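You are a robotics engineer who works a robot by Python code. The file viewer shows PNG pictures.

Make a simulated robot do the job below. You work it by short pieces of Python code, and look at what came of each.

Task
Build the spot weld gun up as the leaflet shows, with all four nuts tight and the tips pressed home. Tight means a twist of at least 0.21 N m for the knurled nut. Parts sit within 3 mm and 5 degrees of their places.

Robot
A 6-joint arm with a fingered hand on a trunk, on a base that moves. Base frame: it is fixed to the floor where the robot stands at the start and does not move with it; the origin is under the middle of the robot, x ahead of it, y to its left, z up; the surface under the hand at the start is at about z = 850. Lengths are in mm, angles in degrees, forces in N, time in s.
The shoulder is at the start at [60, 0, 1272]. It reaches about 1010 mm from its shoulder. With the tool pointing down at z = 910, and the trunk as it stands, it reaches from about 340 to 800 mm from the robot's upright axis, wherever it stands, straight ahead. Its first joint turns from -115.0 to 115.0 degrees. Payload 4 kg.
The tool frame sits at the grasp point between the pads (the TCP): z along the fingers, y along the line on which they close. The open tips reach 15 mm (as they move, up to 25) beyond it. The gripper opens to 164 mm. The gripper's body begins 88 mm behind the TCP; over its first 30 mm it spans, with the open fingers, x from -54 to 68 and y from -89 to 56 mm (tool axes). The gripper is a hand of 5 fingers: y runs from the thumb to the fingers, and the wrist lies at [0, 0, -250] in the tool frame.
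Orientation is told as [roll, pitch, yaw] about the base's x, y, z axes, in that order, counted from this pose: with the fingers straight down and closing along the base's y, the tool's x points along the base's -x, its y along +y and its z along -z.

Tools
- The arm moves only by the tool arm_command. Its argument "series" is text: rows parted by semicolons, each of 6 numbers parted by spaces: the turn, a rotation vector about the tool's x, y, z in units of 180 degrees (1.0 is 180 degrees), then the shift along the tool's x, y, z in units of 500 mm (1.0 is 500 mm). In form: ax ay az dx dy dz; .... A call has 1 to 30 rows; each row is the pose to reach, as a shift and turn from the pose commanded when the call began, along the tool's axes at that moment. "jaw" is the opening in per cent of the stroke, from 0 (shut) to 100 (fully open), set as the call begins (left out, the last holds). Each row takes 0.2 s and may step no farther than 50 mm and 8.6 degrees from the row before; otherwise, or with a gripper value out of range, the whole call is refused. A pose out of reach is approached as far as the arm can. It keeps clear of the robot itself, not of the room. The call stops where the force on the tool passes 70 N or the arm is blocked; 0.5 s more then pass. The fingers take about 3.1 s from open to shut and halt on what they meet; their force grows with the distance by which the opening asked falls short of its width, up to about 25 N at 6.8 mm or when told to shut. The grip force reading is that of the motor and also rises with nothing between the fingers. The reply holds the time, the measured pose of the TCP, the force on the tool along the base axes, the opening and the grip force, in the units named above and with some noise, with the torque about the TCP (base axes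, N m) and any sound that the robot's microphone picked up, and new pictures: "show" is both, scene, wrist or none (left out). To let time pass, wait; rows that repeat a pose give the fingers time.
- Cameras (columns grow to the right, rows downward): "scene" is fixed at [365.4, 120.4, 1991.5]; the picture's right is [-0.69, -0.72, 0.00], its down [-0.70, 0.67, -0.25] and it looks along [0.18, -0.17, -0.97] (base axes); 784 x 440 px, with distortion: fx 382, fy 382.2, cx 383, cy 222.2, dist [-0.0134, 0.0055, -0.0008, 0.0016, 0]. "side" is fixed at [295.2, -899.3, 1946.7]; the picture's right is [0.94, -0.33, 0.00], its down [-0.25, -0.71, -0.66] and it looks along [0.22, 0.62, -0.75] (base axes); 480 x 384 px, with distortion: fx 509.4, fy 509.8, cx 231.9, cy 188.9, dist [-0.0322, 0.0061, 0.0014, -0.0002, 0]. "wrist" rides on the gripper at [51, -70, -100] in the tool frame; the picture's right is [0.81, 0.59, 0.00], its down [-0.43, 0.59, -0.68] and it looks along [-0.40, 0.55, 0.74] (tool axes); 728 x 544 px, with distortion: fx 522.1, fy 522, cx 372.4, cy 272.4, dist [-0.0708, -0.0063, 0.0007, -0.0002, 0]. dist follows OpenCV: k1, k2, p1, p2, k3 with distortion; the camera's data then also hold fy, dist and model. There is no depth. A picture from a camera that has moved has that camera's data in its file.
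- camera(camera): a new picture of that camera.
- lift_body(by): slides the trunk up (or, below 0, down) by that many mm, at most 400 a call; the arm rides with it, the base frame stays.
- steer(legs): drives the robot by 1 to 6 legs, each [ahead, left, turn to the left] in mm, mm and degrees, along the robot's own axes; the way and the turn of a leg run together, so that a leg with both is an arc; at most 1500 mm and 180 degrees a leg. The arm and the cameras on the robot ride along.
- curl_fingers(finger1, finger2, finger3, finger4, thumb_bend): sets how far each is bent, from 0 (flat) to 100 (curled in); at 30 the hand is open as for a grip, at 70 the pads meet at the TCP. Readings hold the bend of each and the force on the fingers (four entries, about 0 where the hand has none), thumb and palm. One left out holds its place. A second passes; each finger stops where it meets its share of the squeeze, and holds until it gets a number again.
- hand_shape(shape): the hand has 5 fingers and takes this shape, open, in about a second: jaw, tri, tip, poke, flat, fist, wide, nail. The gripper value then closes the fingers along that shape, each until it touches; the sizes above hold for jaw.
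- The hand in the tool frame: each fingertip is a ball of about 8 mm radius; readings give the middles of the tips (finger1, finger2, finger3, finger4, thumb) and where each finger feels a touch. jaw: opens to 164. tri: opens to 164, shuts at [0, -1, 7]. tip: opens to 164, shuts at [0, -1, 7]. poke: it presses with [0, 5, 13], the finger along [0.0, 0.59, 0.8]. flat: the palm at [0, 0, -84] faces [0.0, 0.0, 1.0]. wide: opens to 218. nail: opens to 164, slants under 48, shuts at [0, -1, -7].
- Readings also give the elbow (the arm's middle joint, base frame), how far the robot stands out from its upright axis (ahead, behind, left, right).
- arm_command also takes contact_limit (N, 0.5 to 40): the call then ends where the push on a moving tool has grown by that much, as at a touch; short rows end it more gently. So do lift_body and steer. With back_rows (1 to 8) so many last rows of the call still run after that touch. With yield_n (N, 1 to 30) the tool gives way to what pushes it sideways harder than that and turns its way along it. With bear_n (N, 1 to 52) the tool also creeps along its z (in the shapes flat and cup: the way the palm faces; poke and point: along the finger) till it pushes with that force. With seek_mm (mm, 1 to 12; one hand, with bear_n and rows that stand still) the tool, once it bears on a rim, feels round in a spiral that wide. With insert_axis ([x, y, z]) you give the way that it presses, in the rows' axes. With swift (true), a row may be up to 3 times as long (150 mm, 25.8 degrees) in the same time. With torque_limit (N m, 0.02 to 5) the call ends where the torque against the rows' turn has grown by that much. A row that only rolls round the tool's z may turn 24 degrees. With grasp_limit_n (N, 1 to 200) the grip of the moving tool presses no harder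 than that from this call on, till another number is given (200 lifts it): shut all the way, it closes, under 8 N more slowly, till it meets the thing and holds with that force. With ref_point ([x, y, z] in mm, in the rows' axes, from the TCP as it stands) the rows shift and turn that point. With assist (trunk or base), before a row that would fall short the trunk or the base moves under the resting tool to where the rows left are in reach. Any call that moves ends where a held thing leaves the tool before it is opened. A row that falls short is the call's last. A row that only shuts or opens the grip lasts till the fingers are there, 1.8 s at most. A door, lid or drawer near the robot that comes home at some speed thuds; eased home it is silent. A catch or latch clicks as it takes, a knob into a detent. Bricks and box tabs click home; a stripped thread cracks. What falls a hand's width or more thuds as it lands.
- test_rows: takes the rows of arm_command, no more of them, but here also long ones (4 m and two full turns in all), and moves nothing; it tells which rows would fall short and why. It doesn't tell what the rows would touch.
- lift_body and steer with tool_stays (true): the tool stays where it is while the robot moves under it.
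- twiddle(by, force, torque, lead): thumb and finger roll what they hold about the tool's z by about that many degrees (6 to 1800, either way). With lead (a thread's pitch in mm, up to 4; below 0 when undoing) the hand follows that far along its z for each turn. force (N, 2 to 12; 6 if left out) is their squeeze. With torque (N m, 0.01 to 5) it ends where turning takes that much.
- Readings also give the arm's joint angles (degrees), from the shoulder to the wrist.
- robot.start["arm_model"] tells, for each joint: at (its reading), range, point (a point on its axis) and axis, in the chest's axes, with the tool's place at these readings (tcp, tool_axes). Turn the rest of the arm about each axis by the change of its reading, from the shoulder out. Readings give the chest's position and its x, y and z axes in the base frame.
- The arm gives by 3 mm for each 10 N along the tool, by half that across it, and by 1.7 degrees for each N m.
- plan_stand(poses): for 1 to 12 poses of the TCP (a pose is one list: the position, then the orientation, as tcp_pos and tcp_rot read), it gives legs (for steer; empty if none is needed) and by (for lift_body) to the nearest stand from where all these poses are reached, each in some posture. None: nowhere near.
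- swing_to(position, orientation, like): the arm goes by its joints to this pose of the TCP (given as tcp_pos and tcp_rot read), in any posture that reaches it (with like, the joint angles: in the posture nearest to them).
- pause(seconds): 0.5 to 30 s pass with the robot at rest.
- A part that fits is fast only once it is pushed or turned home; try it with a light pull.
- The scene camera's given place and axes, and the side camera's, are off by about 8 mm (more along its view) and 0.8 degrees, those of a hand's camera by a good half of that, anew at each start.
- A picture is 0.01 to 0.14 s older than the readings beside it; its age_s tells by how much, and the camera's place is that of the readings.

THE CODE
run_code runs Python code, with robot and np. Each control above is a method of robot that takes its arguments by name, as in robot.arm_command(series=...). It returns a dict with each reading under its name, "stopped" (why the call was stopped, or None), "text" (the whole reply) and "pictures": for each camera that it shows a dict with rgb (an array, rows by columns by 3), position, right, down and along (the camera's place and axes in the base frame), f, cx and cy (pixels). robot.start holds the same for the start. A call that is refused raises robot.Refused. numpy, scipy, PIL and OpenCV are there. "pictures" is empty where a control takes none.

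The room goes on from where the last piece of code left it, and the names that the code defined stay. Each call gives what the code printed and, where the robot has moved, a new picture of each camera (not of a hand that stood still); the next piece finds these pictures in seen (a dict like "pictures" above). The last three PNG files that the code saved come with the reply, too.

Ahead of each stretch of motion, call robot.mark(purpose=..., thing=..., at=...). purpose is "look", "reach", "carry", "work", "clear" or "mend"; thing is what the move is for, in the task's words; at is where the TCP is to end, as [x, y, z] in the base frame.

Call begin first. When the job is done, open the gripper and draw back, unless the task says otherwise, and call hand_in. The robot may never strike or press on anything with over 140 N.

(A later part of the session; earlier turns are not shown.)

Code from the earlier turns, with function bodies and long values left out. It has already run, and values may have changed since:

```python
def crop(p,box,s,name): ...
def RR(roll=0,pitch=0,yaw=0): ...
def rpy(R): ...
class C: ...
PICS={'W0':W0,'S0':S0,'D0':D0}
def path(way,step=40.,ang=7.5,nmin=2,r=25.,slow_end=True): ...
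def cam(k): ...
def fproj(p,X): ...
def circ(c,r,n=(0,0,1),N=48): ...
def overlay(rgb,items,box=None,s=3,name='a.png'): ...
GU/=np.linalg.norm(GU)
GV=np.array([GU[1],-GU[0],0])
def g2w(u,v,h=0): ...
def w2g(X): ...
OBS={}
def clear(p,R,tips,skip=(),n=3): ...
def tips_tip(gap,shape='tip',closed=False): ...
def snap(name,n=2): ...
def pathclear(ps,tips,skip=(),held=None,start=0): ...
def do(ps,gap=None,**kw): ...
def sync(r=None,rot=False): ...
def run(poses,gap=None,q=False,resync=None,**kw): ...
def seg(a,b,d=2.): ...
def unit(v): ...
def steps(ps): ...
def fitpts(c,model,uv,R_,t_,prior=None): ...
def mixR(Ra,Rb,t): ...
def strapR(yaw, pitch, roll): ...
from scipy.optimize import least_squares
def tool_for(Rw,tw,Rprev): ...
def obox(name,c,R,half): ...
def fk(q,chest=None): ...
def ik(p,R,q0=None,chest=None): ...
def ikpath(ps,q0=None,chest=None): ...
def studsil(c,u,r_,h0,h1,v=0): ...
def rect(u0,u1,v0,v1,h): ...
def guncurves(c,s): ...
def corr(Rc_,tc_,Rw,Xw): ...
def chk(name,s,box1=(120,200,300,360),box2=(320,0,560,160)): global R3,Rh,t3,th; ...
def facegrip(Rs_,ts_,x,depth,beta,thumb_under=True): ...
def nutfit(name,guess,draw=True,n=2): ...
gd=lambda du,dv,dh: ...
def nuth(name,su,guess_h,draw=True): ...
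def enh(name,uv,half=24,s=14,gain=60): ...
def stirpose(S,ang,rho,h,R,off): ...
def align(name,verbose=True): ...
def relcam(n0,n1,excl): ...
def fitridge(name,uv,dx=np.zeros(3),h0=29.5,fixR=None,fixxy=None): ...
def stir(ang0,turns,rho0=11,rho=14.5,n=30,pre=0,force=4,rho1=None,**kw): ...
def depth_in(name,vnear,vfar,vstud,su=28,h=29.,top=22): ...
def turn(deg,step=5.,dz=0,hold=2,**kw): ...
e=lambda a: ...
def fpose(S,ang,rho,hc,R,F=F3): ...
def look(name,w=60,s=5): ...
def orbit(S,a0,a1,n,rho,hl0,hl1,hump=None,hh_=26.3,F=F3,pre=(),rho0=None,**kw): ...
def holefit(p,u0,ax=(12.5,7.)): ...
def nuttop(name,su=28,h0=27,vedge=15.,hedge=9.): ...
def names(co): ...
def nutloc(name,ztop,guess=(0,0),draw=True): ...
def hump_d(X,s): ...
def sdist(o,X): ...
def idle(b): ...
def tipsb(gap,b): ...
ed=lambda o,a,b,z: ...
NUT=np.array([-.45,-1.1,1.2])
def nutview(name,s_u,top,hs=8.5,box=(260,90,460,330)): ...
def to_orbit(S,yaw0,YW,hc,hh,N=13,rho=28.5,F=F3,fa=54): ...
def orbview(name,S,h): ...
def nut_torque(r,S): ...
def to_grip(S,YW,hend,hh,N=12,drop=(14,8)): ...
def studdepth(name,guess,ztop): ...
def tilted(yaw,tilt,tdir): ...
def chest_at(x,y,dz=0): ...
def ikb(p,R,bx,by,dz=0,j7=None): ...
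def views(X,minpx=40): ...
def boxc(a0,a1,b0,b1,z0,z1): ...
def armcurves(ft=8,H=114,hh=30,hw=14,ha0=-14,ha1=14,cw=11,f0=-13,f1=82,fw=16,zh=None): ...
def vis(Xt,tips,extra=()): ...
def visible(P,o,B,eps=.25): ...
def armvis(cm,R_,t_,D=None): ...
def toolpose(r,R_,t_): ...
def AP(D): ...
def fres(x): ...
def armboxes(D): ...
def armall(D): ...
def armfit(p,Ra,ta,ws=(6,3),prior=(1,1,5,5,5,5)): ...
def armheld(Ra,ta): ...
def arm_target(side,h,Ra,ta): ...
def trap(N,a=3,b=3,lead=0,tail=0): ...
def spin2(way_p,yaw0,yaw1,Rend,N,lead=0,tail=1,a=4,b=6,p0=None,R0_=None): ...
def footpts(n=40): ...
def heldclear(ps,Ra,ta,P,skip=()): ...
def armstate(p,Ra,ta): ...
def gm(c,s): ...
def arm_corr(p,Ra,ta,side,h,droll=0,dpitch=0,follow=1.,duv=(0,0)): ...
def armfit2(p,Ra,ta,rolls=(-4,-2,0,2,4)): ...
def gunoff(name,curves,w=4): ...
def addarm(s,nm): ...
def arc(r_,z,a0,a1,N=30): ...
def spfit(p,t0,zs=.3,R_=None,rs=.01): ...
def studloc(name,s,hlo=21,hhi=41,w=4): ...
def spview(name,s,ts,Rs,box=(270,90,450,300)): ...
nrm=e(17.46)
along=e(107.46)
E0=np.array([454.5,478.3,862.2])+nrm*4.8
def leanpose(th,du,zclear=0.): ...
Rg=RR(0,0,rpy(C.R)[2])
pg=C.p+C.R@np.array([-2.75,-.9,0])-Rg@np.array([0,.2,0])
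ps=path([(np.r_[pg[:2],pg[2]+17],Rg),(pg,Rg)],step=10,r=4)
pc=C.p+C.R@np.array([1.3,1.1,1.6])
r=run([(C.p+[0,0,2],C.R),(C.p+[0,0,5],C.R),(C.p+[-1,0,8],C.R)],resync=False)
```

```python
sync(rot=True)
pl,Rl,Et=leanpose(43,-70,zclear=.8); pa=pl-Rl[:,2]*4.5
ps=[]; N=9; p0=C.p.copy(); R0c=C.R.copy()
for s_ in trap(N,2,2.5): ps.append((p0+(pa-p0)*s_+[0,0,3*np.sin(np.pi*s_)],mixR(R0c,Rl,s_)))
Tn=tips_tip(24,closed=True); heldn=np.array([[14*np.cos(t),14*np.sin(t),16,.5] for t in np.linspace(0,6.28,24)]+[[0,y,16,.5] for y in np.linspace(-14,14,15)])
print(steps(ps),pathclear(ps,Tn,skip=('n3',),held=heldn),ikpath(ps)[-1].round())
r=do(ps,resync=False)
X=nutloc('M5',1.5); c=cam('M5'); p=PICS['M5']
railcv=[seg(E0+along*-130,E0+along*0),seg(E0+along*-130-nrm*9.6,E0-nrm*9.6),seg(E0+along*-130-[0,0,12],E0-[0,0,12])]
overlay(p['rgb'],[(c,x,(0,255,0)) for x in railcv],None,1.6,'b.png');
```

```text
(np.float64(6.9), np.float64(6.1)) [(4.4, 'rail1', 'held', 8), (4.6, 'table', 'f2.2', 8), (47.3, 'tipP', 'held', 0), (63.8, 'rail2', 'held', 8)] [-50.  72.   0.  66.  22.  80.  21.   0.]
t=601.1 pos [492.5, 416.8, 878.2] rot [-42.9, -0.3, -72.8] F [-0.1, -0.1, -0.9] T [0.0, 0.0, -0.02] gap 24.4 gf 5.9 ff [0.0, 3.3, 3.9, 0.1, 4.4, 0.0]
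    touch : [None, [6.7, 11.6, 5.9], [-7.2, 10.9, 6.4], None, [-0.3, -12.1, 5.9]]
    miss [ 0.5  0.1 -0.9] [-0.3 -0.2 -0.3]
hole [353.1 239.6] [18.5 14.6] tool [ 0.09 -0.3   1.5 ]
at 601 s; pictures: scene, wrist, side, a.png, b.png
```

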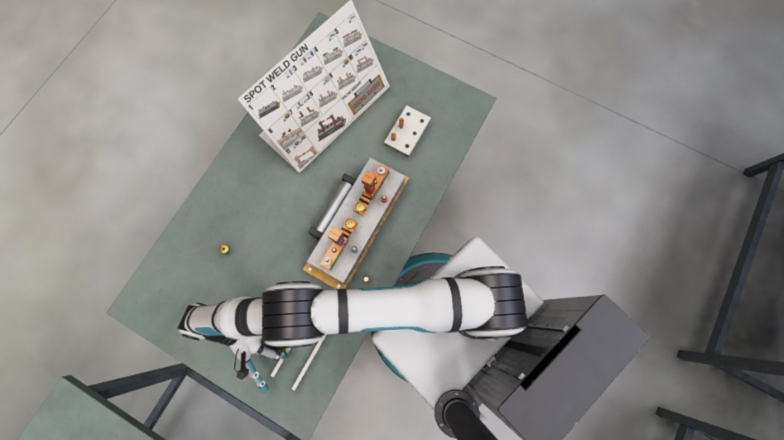

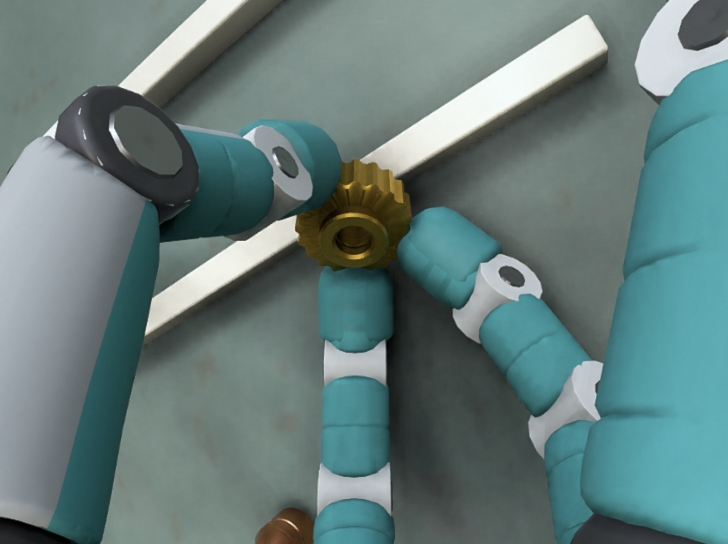

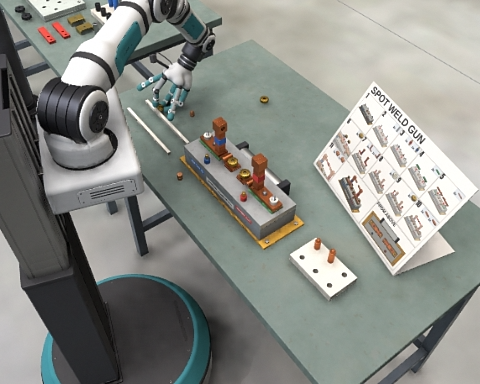

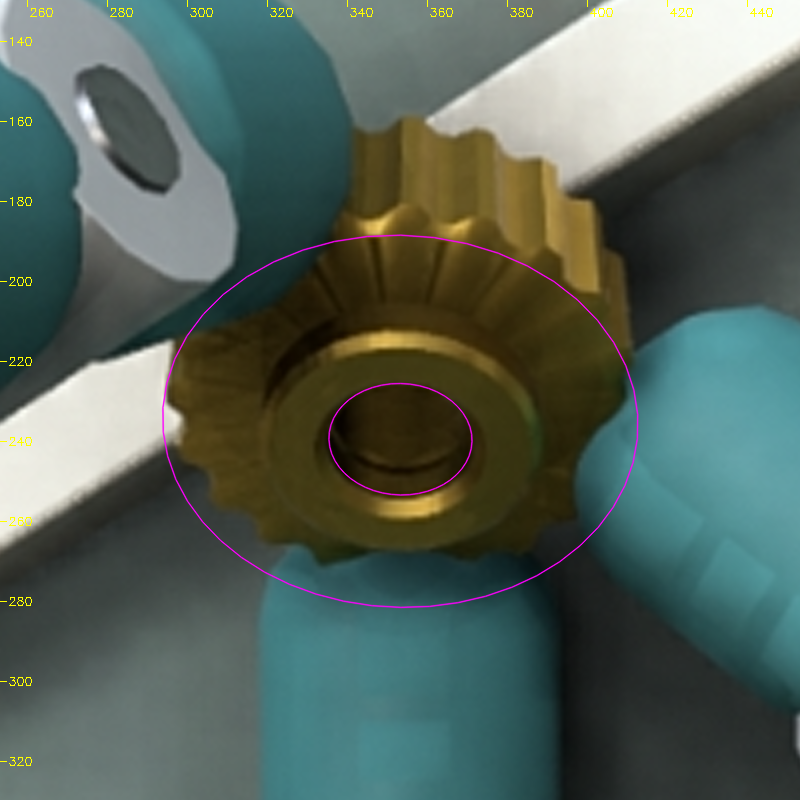

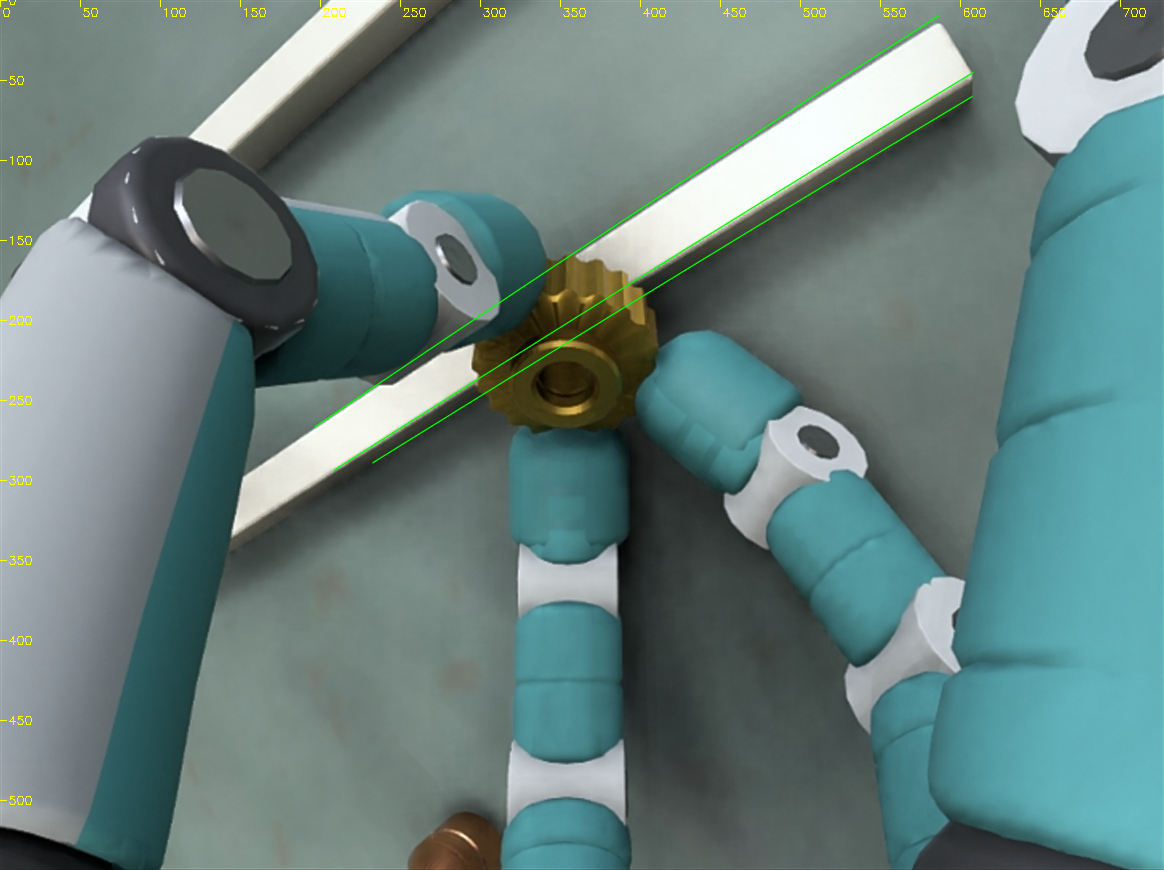

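```python
pc=C.p+C.R[:,2]*3.3; Rl=C.R.copy()
r=run([(C.p+C.R[:,2]*2.2,Rl),(pc,Rl)],resync=False)
Ru=RR(0,0,-72.54); xT=(pc-E0)@nrm; pu=pc+nrm*(11-xT); pu[2]=886.5; print(xT,pc,pu)
ps=[(pc,Rl)]
for q,qz in zip((.02,.09,.22,.39,.57,.75,.9,1),(.1,.35,.6,.8,.9,1,1,1)): ps.append((pc+(pu-pc)*qz,mixR(Rl,Ru,q)))
print(steps(ps))
r=run(ps,gap=58,resync=False)
p=snap('M6',2); crop(p,(180,40,460,300),4,'a.png'); print(r['fingertips'])
```

```text
t=601.9 pos [490.6, 416.0, 876.0] rot [-42.8, -0.3, -72.8] F [0.0, 0.3, -0.9] T [-0.01, -0.02, -0.02] gap 24.4 gf 6.2 ff [0.0, 3.4, 4.0, 0.0, 4.2, 0.1]
    touch : [None, [7.3, 11.3, 5.3], [-7.1, 10.4, 6.3], None, [-0.2, -13.1, 6.6]]
    miss [ 0.7 -0.1 -0.7] [-0.2 -0.3 -0.3]
10.289417930928847 [489.9  416.05 876.67] [490.57 416.27 886.5 ]
(np.float64(2.5), np.float64(7.7))
t=605.3 pos [491.5, 417.8, 886.5] rot [0.1, 0.0, -72.6] F [-0.4, -0.1, 0.4] T [-0.01, 0.0, -0.03] gap 58.7 gf 0.0 ff [0.0, 0.0, 0.0, 0.0, 0.0, 0.0]
    miss [0.9 1.5 0. ] [ 0.  -0.1 -0.1]
[[113.6, -37.0, -11.2], [22.4, 31.1, 7.2], [-22.1, 30.0, 7.2], [-113.3, -37.5, -11.1], [-0.4, -36.5, 6.4]]
at 605 s; pictures: scene, wrist, side, a.png
```

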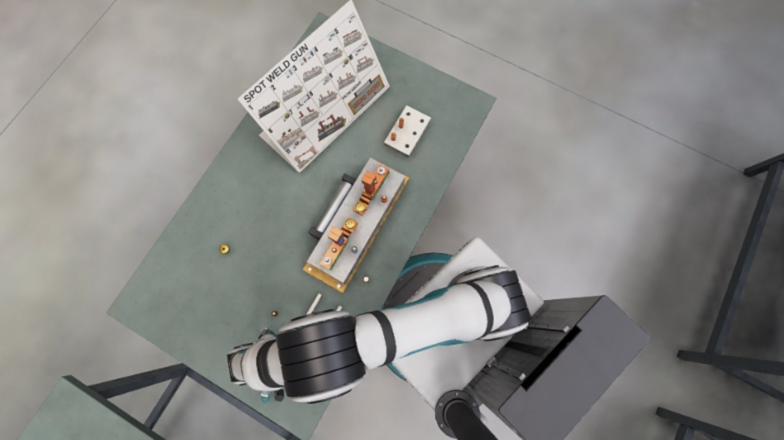

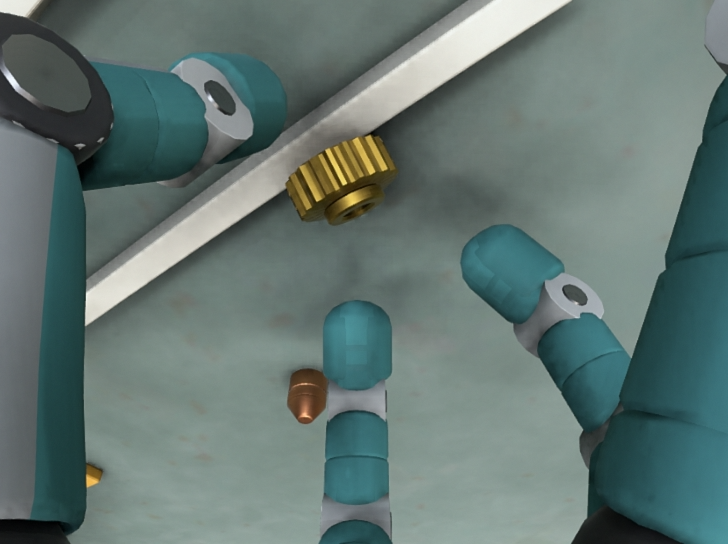

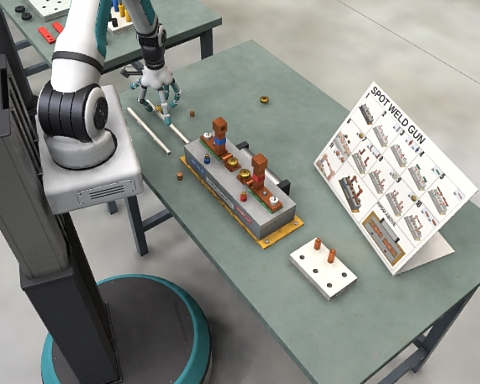

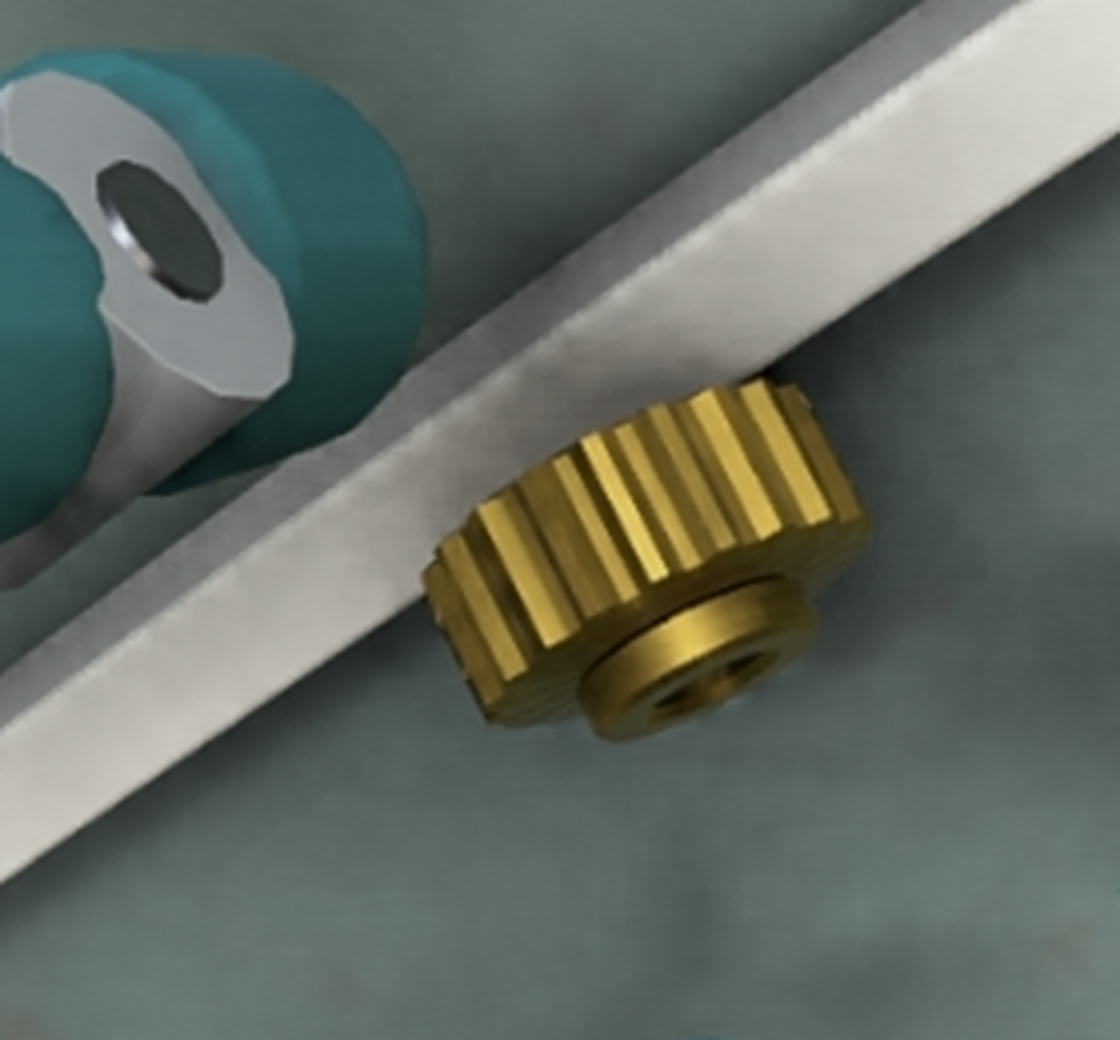

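```python
c=cam('M6'); px=lambda L:np.array([(180+x/4,40+y/4) for x,y in L])
pts0=px([(422,578),(478,507),(583,438),(652,406),(704,391),(757,380),(795,384)]); pts1=px([(492,723),(550,645),(660,580),(725,548),(770,532),(822,522),(862,520),(873,520)]); pts2=px([(600,730),(640,735),(720,706),(800,655),(815,625)]); pb=px([(718,682)])
def nutmodel(x):
    az,ph=x[3],x[4]; ax=np.array([np.sin(np.radians(ph))*np.cos(np.radians(az)),np.sin(np.radians(ph))*np.sin(np.radians(az)),np.cos(np.radians(ph))]); return x[:3],ax
def f(x):
    o,ax=nutmodel(x); out=[]
    for P_,t_,r_ in((pts0,0,14.2),(pts1,10,14.2),(pts2,15,7.8)):
        E_=fproj(c,circ(o+ax*t_,r_,ax,400)); out+=list(np.linalg.norm(P_[:,None]-E_[None],axis=2).min(1))
    out+=list(fproj(c,o+ax*15.3)[0]-pb[0]); out.append((o[2]-14.2*np.sin(np.radians(x[4]))-850.2)*3)
    return np.array(out)
s=least_squares(f,np.r_[E0+along*-70+nrm*1-[0,0,1],17.5,50],diff_step=1e-4,x_scale=[1,1,1,5,5]); o,ax=nutmodel(s.x); print(s.x.round(1),s.fun.round(1))
dn=unit(np.cross(ax,np.cross(ax,[0,0,1.]))); low=o+dn*14.2; up=o-dn*14.2
print('low',((low-E0)@nrm).round(1),(low-E0)@along,low[2]-850.2,'up',((up-E0)@nrm).round(1),(up-E0)@along,up[2]-850.2)
overlay(p['rgb'],[(c,circ(o+ax*t_,r_,ax),(255,0,255)) for t_,r_ in((0,14.2),(10,14.2),(15.3,8),(15.3,4.7))]+[(c,x,(0,255,0)) for x in railcv],(240,90,440,260),5,'a.png');
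```

```text
[482.7 414.8 860.8  15.6  50.6] [ 0.5  1.4  0.5  0.4  1.   1.   1.   1.2  0.   0.5  1.   0.7  0.7  0.9  0.6  2.2  0.3  0.7  0.2  2.  -0.8  2.6 -1.2]
low 12.1 -69.34270327685046 -0.39258952222087373 up -5.9 -68.76057308734921 21.559339068738495
at 605 s; pictures: a.png
```

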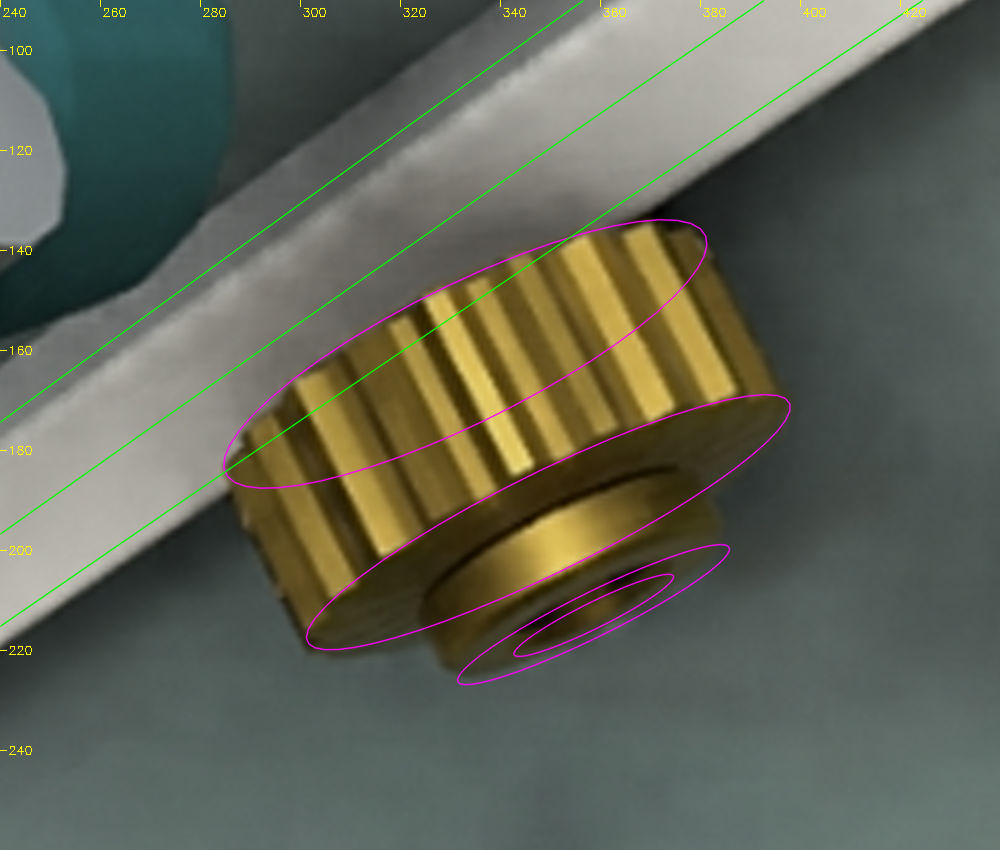

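```python
pm=np.array(r['tcp_pos']); th0=np.array([(pm-E0)@nrm-37,pm[2]-6.5-850.2]); print(th0,(pm-E0)@along)
W=[(-21.5,25.5),(-17.5,22),(-14,21.5),(-11,22.9),(-8,24.6),(-4.5,26),(-.5,26.5),(4,26.2),(8,26),(11.5,26),(14.5,26),(17,26)]
base=C.p+along*(-68.9-(pm-E0)@along)
ps=[(base+nrm*(x-th0[0])+[0,0,z-th0[1]],C.R) for x,z in W]
r=run(ps,resync=False)
p=snap('M7',2); crop(p,(200,60,480,320),4,'a.png')
```

```text
[-24.66  29.8 ] -68.81403889025452
t=608.1 pos [530.8, 428.9, 882.1] rot [0.0, -0.1, -72.6] F [-1.1, -0.1, -1.1] T [0.02, 0.02, 0.01] gap 58.7 gf 0.2 ff [0.1, 0.0, 0.1, 0.0, 0.0, 0.0]
    miss [ 0.5  0.2 -0.6] [-0.1 -0.  -0.1]
at 608 s; pictures: scene, wrist, side, a.png
```

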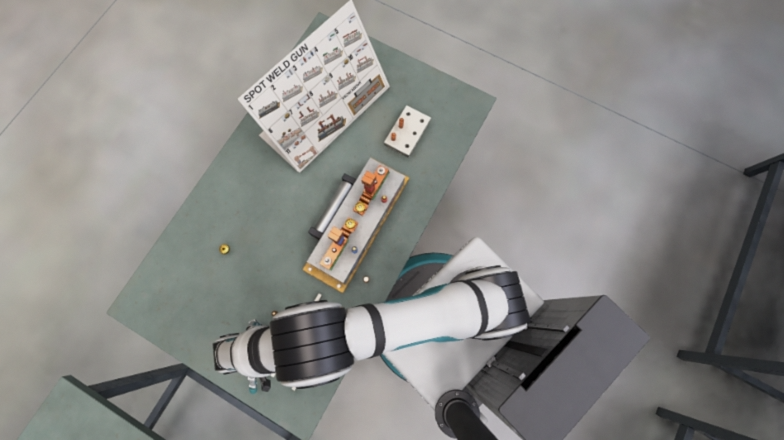

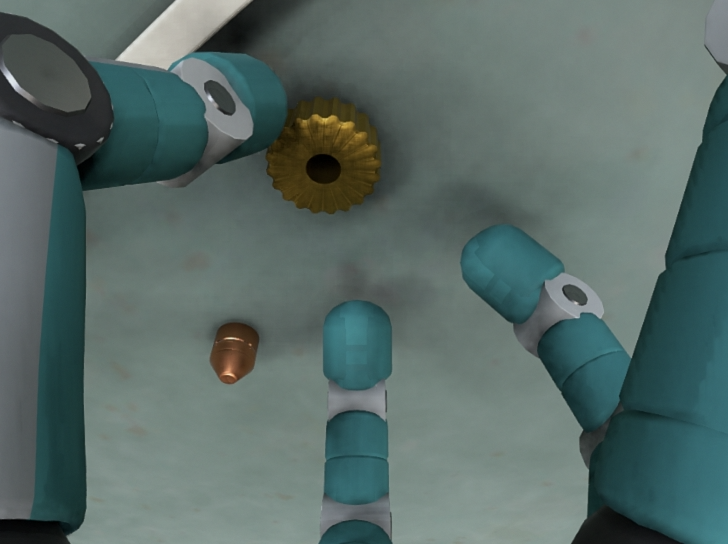

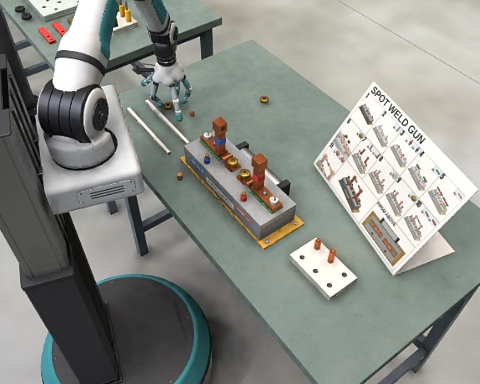

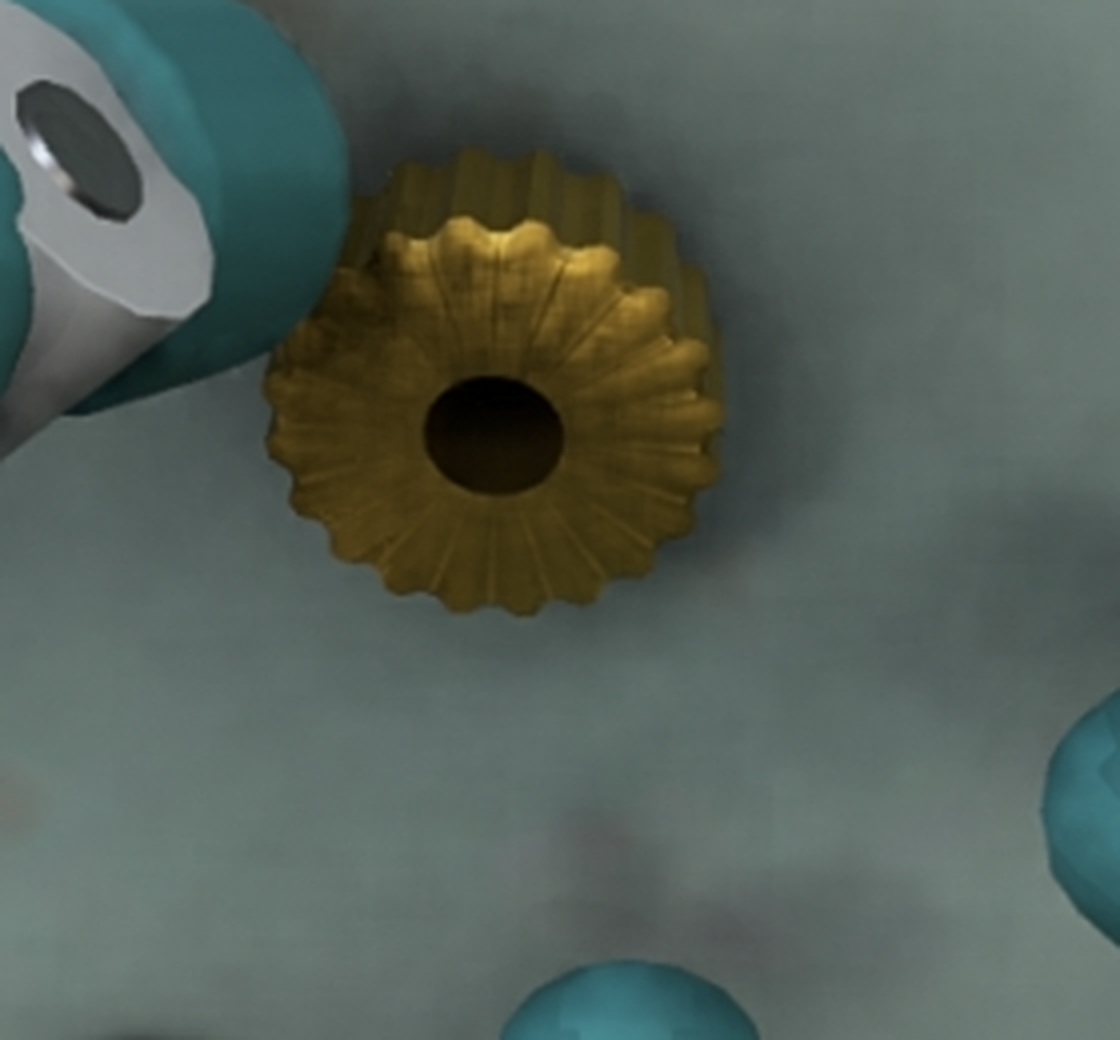

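```python
X=nutloc('M7',r['tcp_pos'][2]-865.5,(0,-13),draw=False)
sync(rot=True); pg=C.p+C.R@np.array([X[0],X[1]+.3,0]); pg[2]=867.2
print(clear(pg,C.R,tips_tip(38),skip=('n3',)))
robot.mark(purpose="reach",thing="knurled nut",at=list(pg.round()))
ps=[(np.r_[(C.p*.4+pg*.6)[:2],C.p[2]-1],C.R),(np.r_[pg[:2],C.p[2]-6],C.R),(np.r_[pg[:2],pg[2]+3],C.R),(pg,C.R)]
r=run(ps,gap=40,resync=False)
X=nutloc('M8',r['tcp_pos'][2]-865.5,(0,0),draw=False)
assert np.hypot(X[0],X[1])<4
pc=C.p+C.R@np.array([X[0],X[1]+.3,0])*.8
r=run([(pc,C.R)]*3,gap=0,grasp_limit_n=8,resync=False)
X=nutloc('M9',r['tcp_pos'][2]-865.5,(0,0))
```

```text
hole [322.9 168.5] [17.4 14.7] tool [  0.22 -13.32  16.6 ]
[(1.1, 'rail1', 'f5.2'), (2.0, 'table', 'f2.2'), (34.1, 'tipP', 'f3.1')]
t=609.4 pos [516.7, 425.6, 867.3] rot [0.0, -0.1, -72.5] F [-1.0, 0.8, 0.2] T [-0.03, -0.01, 0.0] gap 40.5 gf 0.0 ff [0.0, 0.0, 0.0, 0.1, 0.1, 0.0]
    miss [-1.6  0.4  0.1] [-0.   0.   0.1]
hole [350.2 239.7] [18.  13.6] tool [-0.66 -0.5   1.8 ]
t=611.1 pos [518.3, 426.0, 866.7] rot [0.0, -0.1, -72.5] F [0.7, -0.6, -0.2] T [-0.04, 0.01, 0.01] gap 21.8 gf 5.5 ff [0.0, 3.0, 3.9, 0.1, 5.7, 0.0]
    mean force : [-0.09, -0.55, -0.07]
    touch : [None, [7.2, 10.8, 6.3], [-6.5, 10.5, 7.0], None, [-0.5, -14.4, 6.5]]
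    miss [-0.   1.3 -0.5] [-0.   0.   0.1]
hole [350.7 235.9] [18. 14.] tool [ 0.46 -1.71  1.2 ]
at 611 s; pictures: scene, wrist, side, a.png
```

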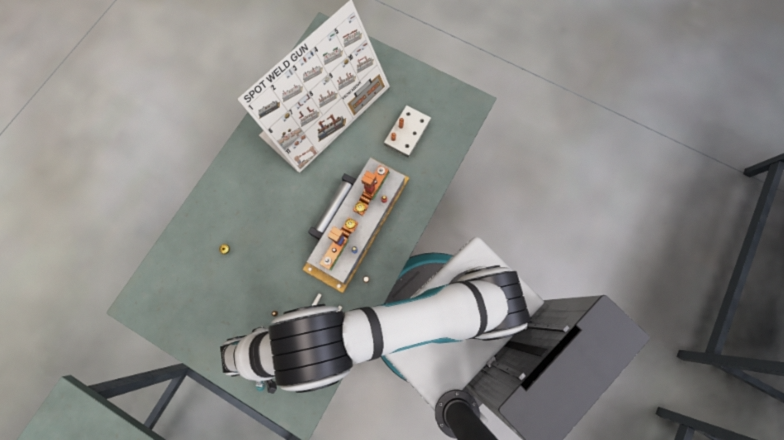

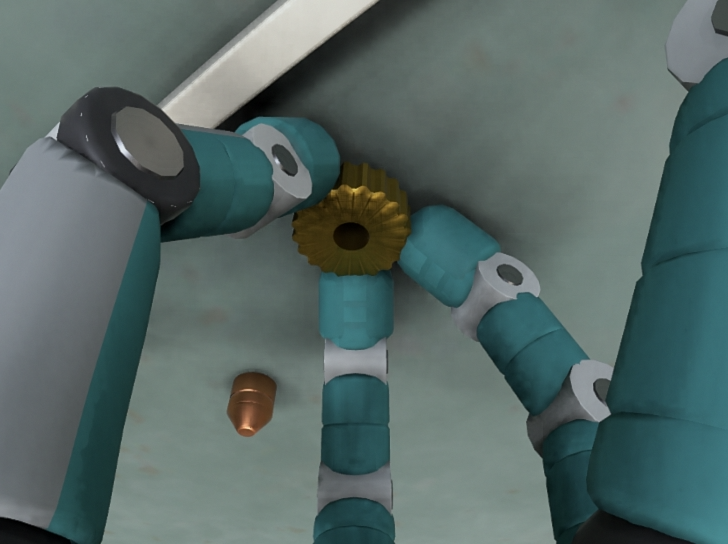

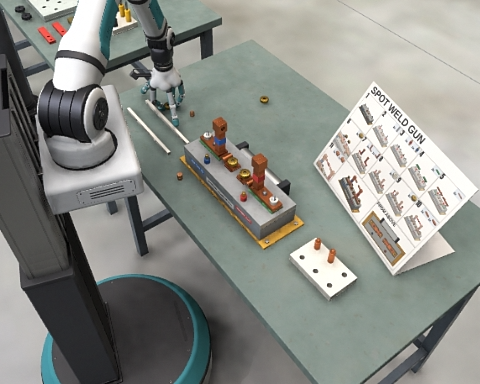

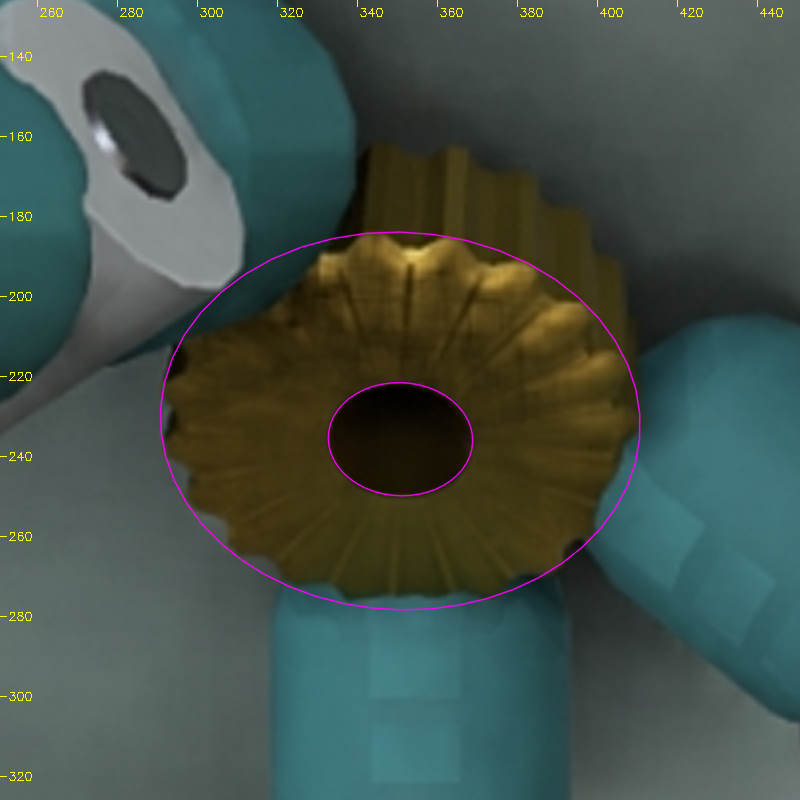

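```python
OBS.pop('n3',None); NUT[:]=X
Tn=tips_tip(23,closed=True)
for y in(-100,-95,-91,-87,-82): print(y,clear(g2w(150,0,52),RR(0,0,y),Tn,skip=('studL','spL'),n=2))
Re=RR(0,0,-90); pe=g2w(150,0,66.5)-Re@np.array([X[0],X[1],0])
pre=[(C.p+[0,0,3],C.R),(C.p+[0,0,11],C.R)]
ps=pre+spin2([C.p+[3,-5,70],g2w(270,10,85),g2w(172,0,84),g2w(153,0,78),pe],rpy(C.R)[2],-90,Re,14,a=1.5,b=5,tail=4,p0=pre[-1][0])
cl=pathclear(ps,Tn,start=1); print(steps(ps),cl); assert cl[0][0]>2
robot.mark(purpose="carry",thing="knurled nut",at=list(g2w(150,0,53).round()))
r=do(ps)
def nutview2(name,s,box=(240,60,480,300)):
    X=nutloc(name,NUT[2],NUT[:2],draw=False); p=PICS[name]; c=cam(name); r=C.last; Rt=RR(*r['tcp_rot']); pt=np.array(r['tcp_pos']); W=pt+Rt@X; print('nut top in gun',np.round(w2g(W),2))
    it=[(c,q,(0,255,0)) for q in studsil(c,s*150,4,31,42)+[circ(g2w(s*150,0,31),11),circ(g2w(s*150,0,19),11),circ(g2w(s*150,0,44),3),circ(g2w(s*115,0,26),4.2)]+rect(s*73,s*168,-16,16,19)]+[(c,circ(W,14.3),(255,0,255)),(c,circ(W,4.3),(255,0,255))]
    overlay(p['rgb'],it,box,5,'a.png'); return W
W=nutview2('M10',1)
```

```text
-100 [(-1.8, 'Lhead', 'f3.0'), (2.1, 'Lcol', 'f3.0')]
-95 [(2.3, 'Lhead', 'f3.0'), (6.3, 'Lcol', 'f3.0')]
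-91 [(5.6, 'Lhead', 'f3.0'), (8.4, 'fitL2', 'f4.2')]
-87 [(4.6, 'Lhead', 'f4.0'), (8.8, 'fitL2', 'f4.2')]
-82 [(0.6, 'Lhead', 'f4.0'), (8.3, 'Lcol', 'f4.0')]
(np.float64(30.9), np.float64(2.2)) [(4.1, 'rail1', 'f4.2', 1), (7.2, 'Lhead', 'f3.0', 15), (7.3, 'table', 'f1.2', 1), (11.7, 'Lcol', 'f3.1', 15)]
t=614.6 pos [572.8, 148.6, 990.3] rot [0.0, -0.2, -90.2] F [0.1, 0.3, -1.3] T [0.0, 0.04, 0.02] gap 21.7 gf 6.1 ff [0.0, 3.3, 4.4, 0.1, 5.8, 0.0]
    touch : [None, [6.7, 10.4, 7.0], [-6.8, 10.9, 6.1], None, [-0.2, -14.6, 7.0]]
    miss [-2.6  0.4  0.3] [-0.2  0.  -0.2]
hole [350.5 235. ] [18.1 14.2] tool [ 0.59 -1.95  1.2 ]
nut top in gun [151.38  -2.53  65.61]
at 615 s; pictures: scene, wrist, side, a.png
```

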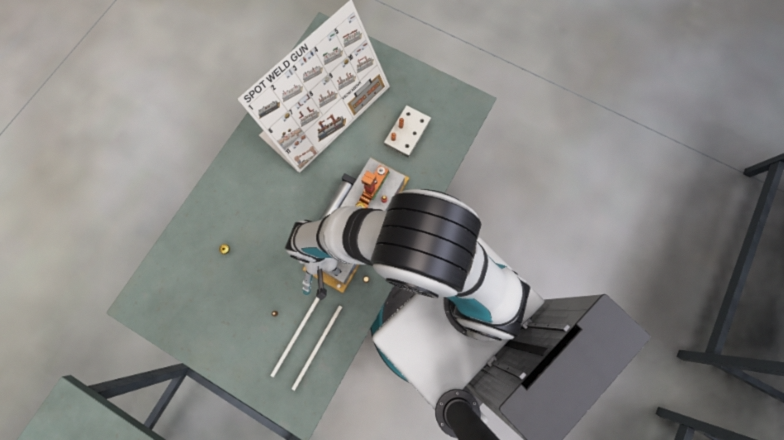

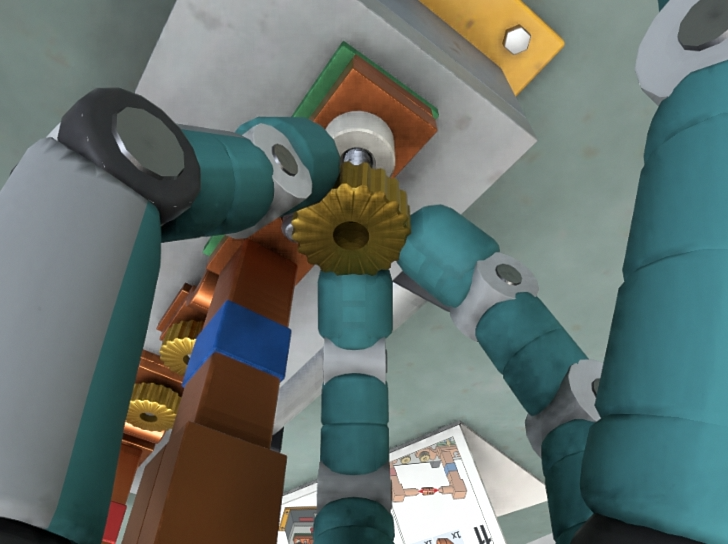

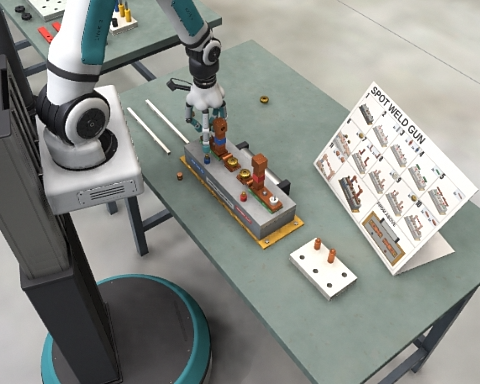

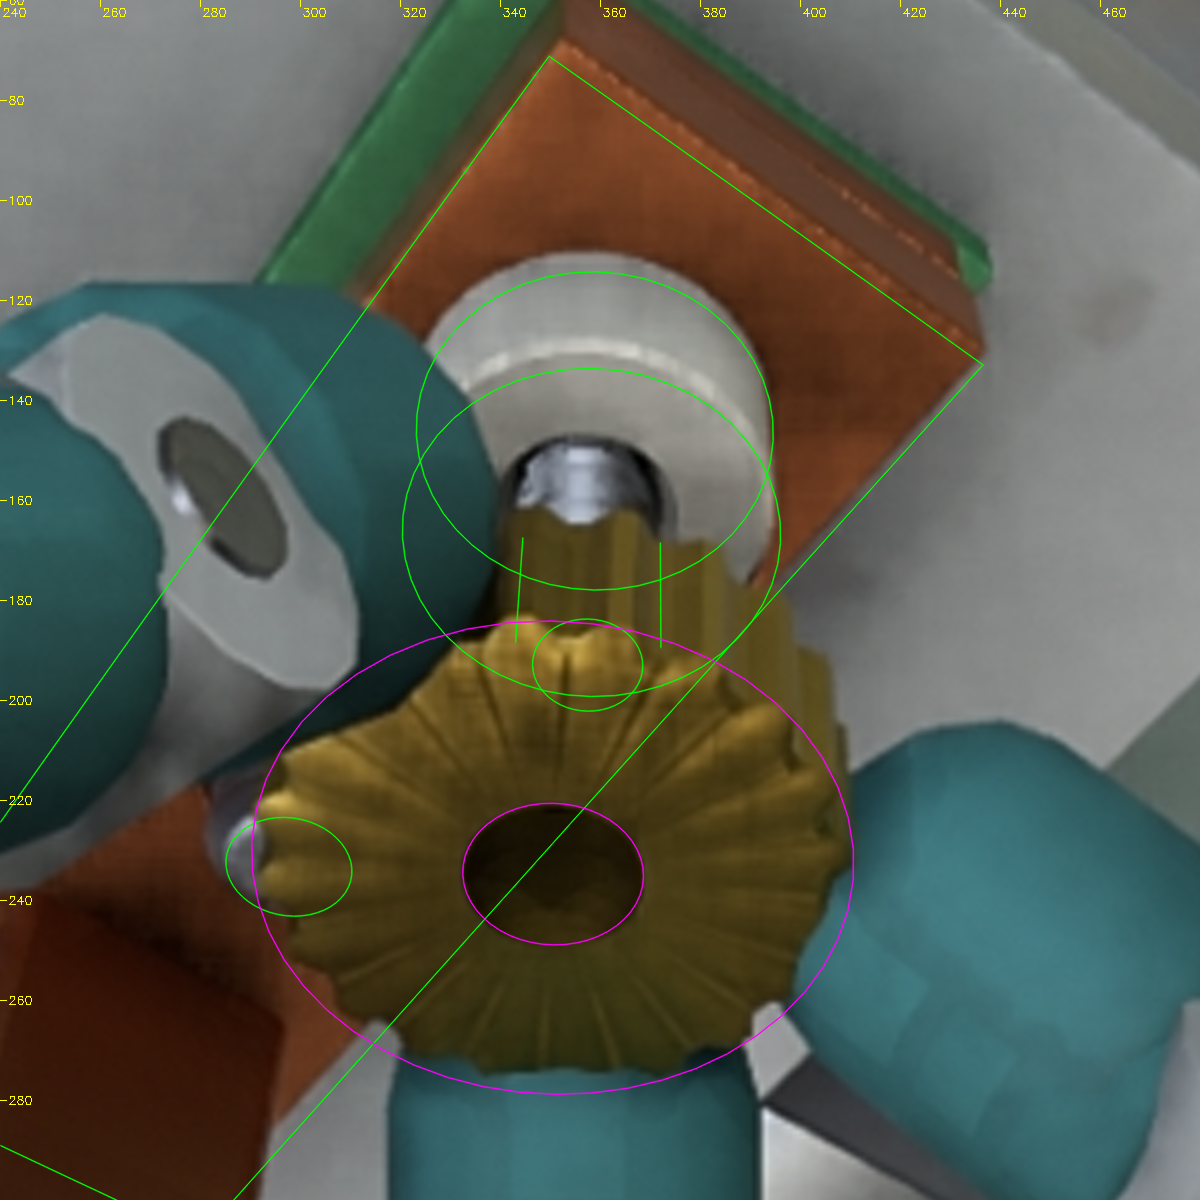

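```python
d=GU*-.8+GV*1.6; pe=C.p+d
ps=[(C.p+d*.7-[0,0,.7],C.R)]+[(pe-[0,0,z],C.R) for z in(2,4,6,8,10,12,14,16)]
r=run(ps,resync=False,contact_limit=2.5)
W=nutview2('M11',1)
```

```text
t=616.8 pos [575.7, 148.7, 980.4] rot [0.1, -0.2, -90.3] F [-0.5, 1.6, -0.3] T [0.03, 0.02, 0.0] gap 21.1 gf 6.7 ff [0.0, 3.8, 4.7, 0.0, 6.7, 0.0]
   STOPPED: stopped in row 9: the force on the tool changed by as much as was asked; the commanded pose now lies on the row's line, as far along as the tool got
    touch : [None, [7.2, 11.5, 7.0], [-7.0, 10.7, 6.6], None, [0.1, -13.9, 6.8]]
    miss [-1.1  0.8  6.4] [-0.2 -0.1 -0.3]
hole [350.4 235. ] [17.9 13.9] tool [ 0.57 -1.98  1.2 ]
nut top in gun [150.61   0.25  55.71]
at 617 s; pictures: scene, wrist, side, a.png
```

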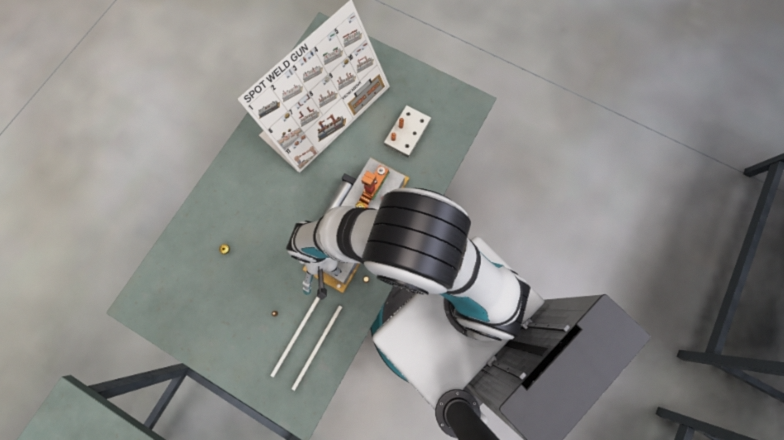

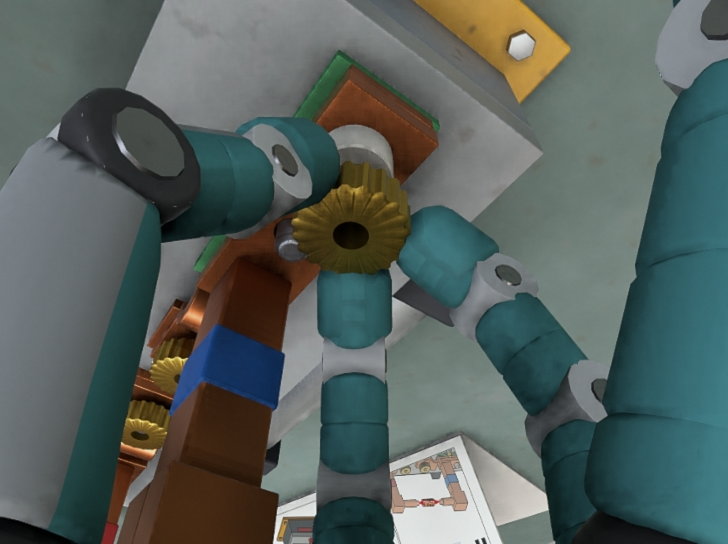

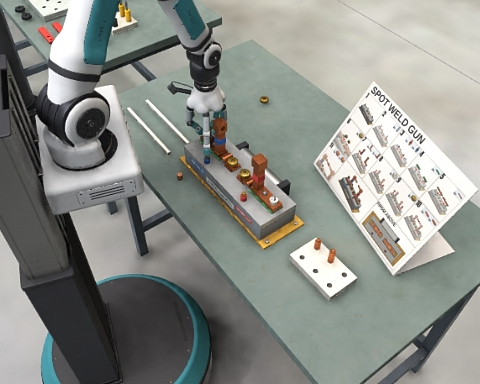

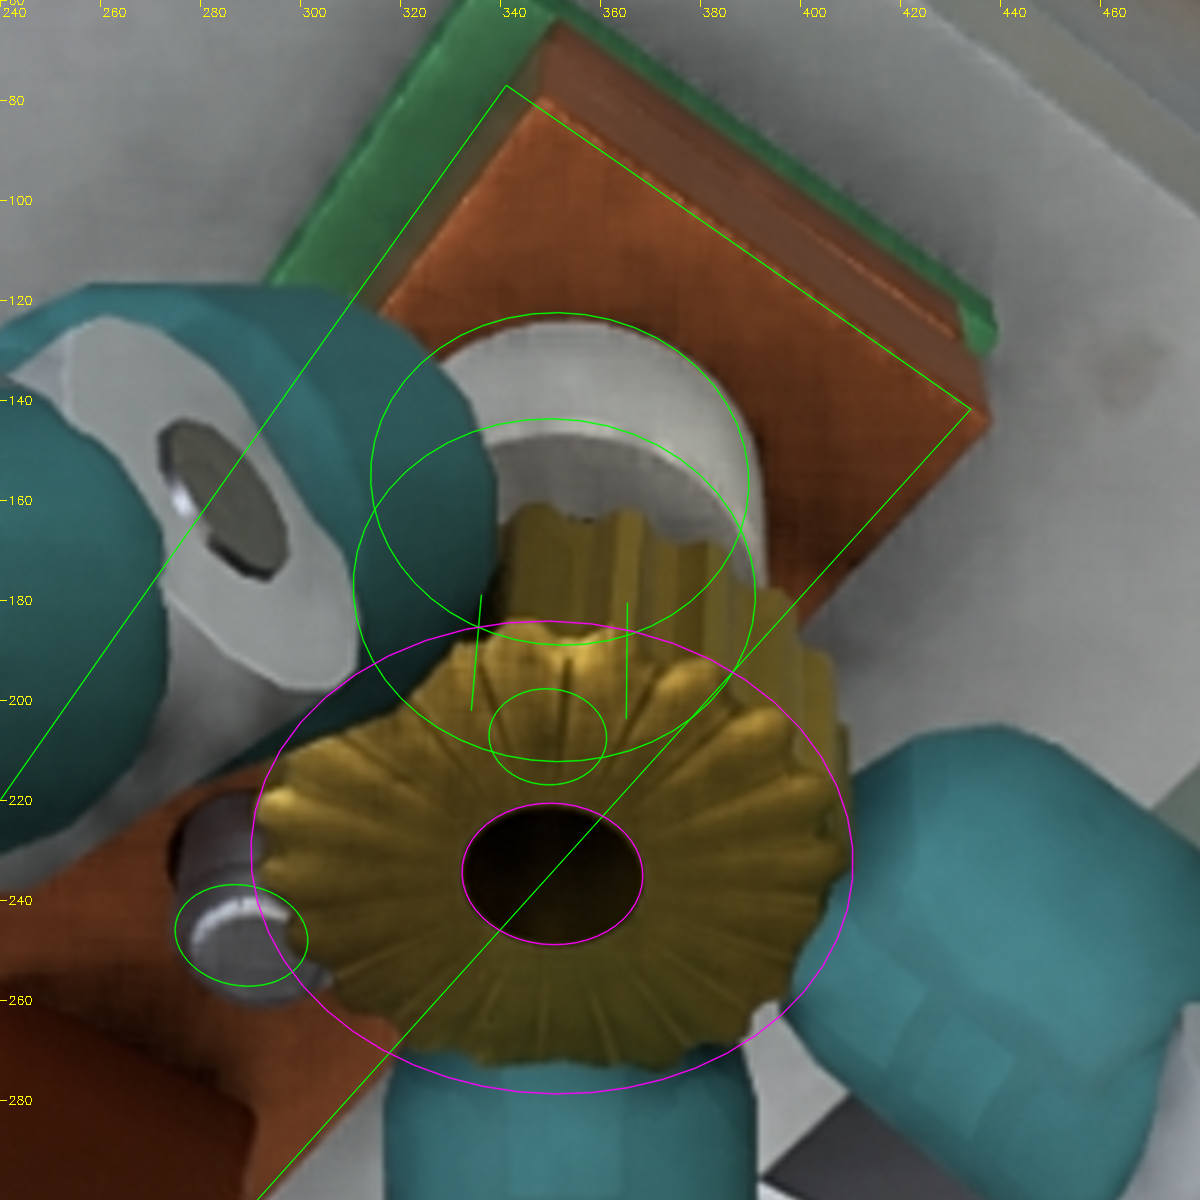

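```python
sync(); d=np.array([.1,.9,0])
ps=[(C.p+d-[0,0,z],C.R) for z in(1,2.5,4,5.5)]
r=run(ps,resync=False,contact_limit=4)
W=nutview2('M12',1)
```

```text
t=618.3 pos [574.7, 148.2, 975.2] rot [0.0, -0.2, -90.3] F [-1.5, -1.0, 1.0] T [-0.02, 0.02, 0.0] gap 21.8 gf 8.0 ff [0.0, 4.1, 5.4, 0.0, 8.2, 0.0]
   STOPPED: stopped in row 4: the force on the tool changed by as much as was asked; the commanded pose now lies on the row's line, as far along as the tool got
    touch : [None, [7.2, 11.5, 6.6], [-6.8, 10.4, 6.5], None, [0.6, -14.7, 6.4]]
    miss [-1.1 -1.2  0.3] [-0.2  0.  -0.3]
hole [350.1 234.6] [18.1 14.3] tool [ 0.59 -2.13  1.2 ]
nut top in gun [150.49  -1.    50.51]
at 618 s; pictures: scene, wrist, side, a.png
```

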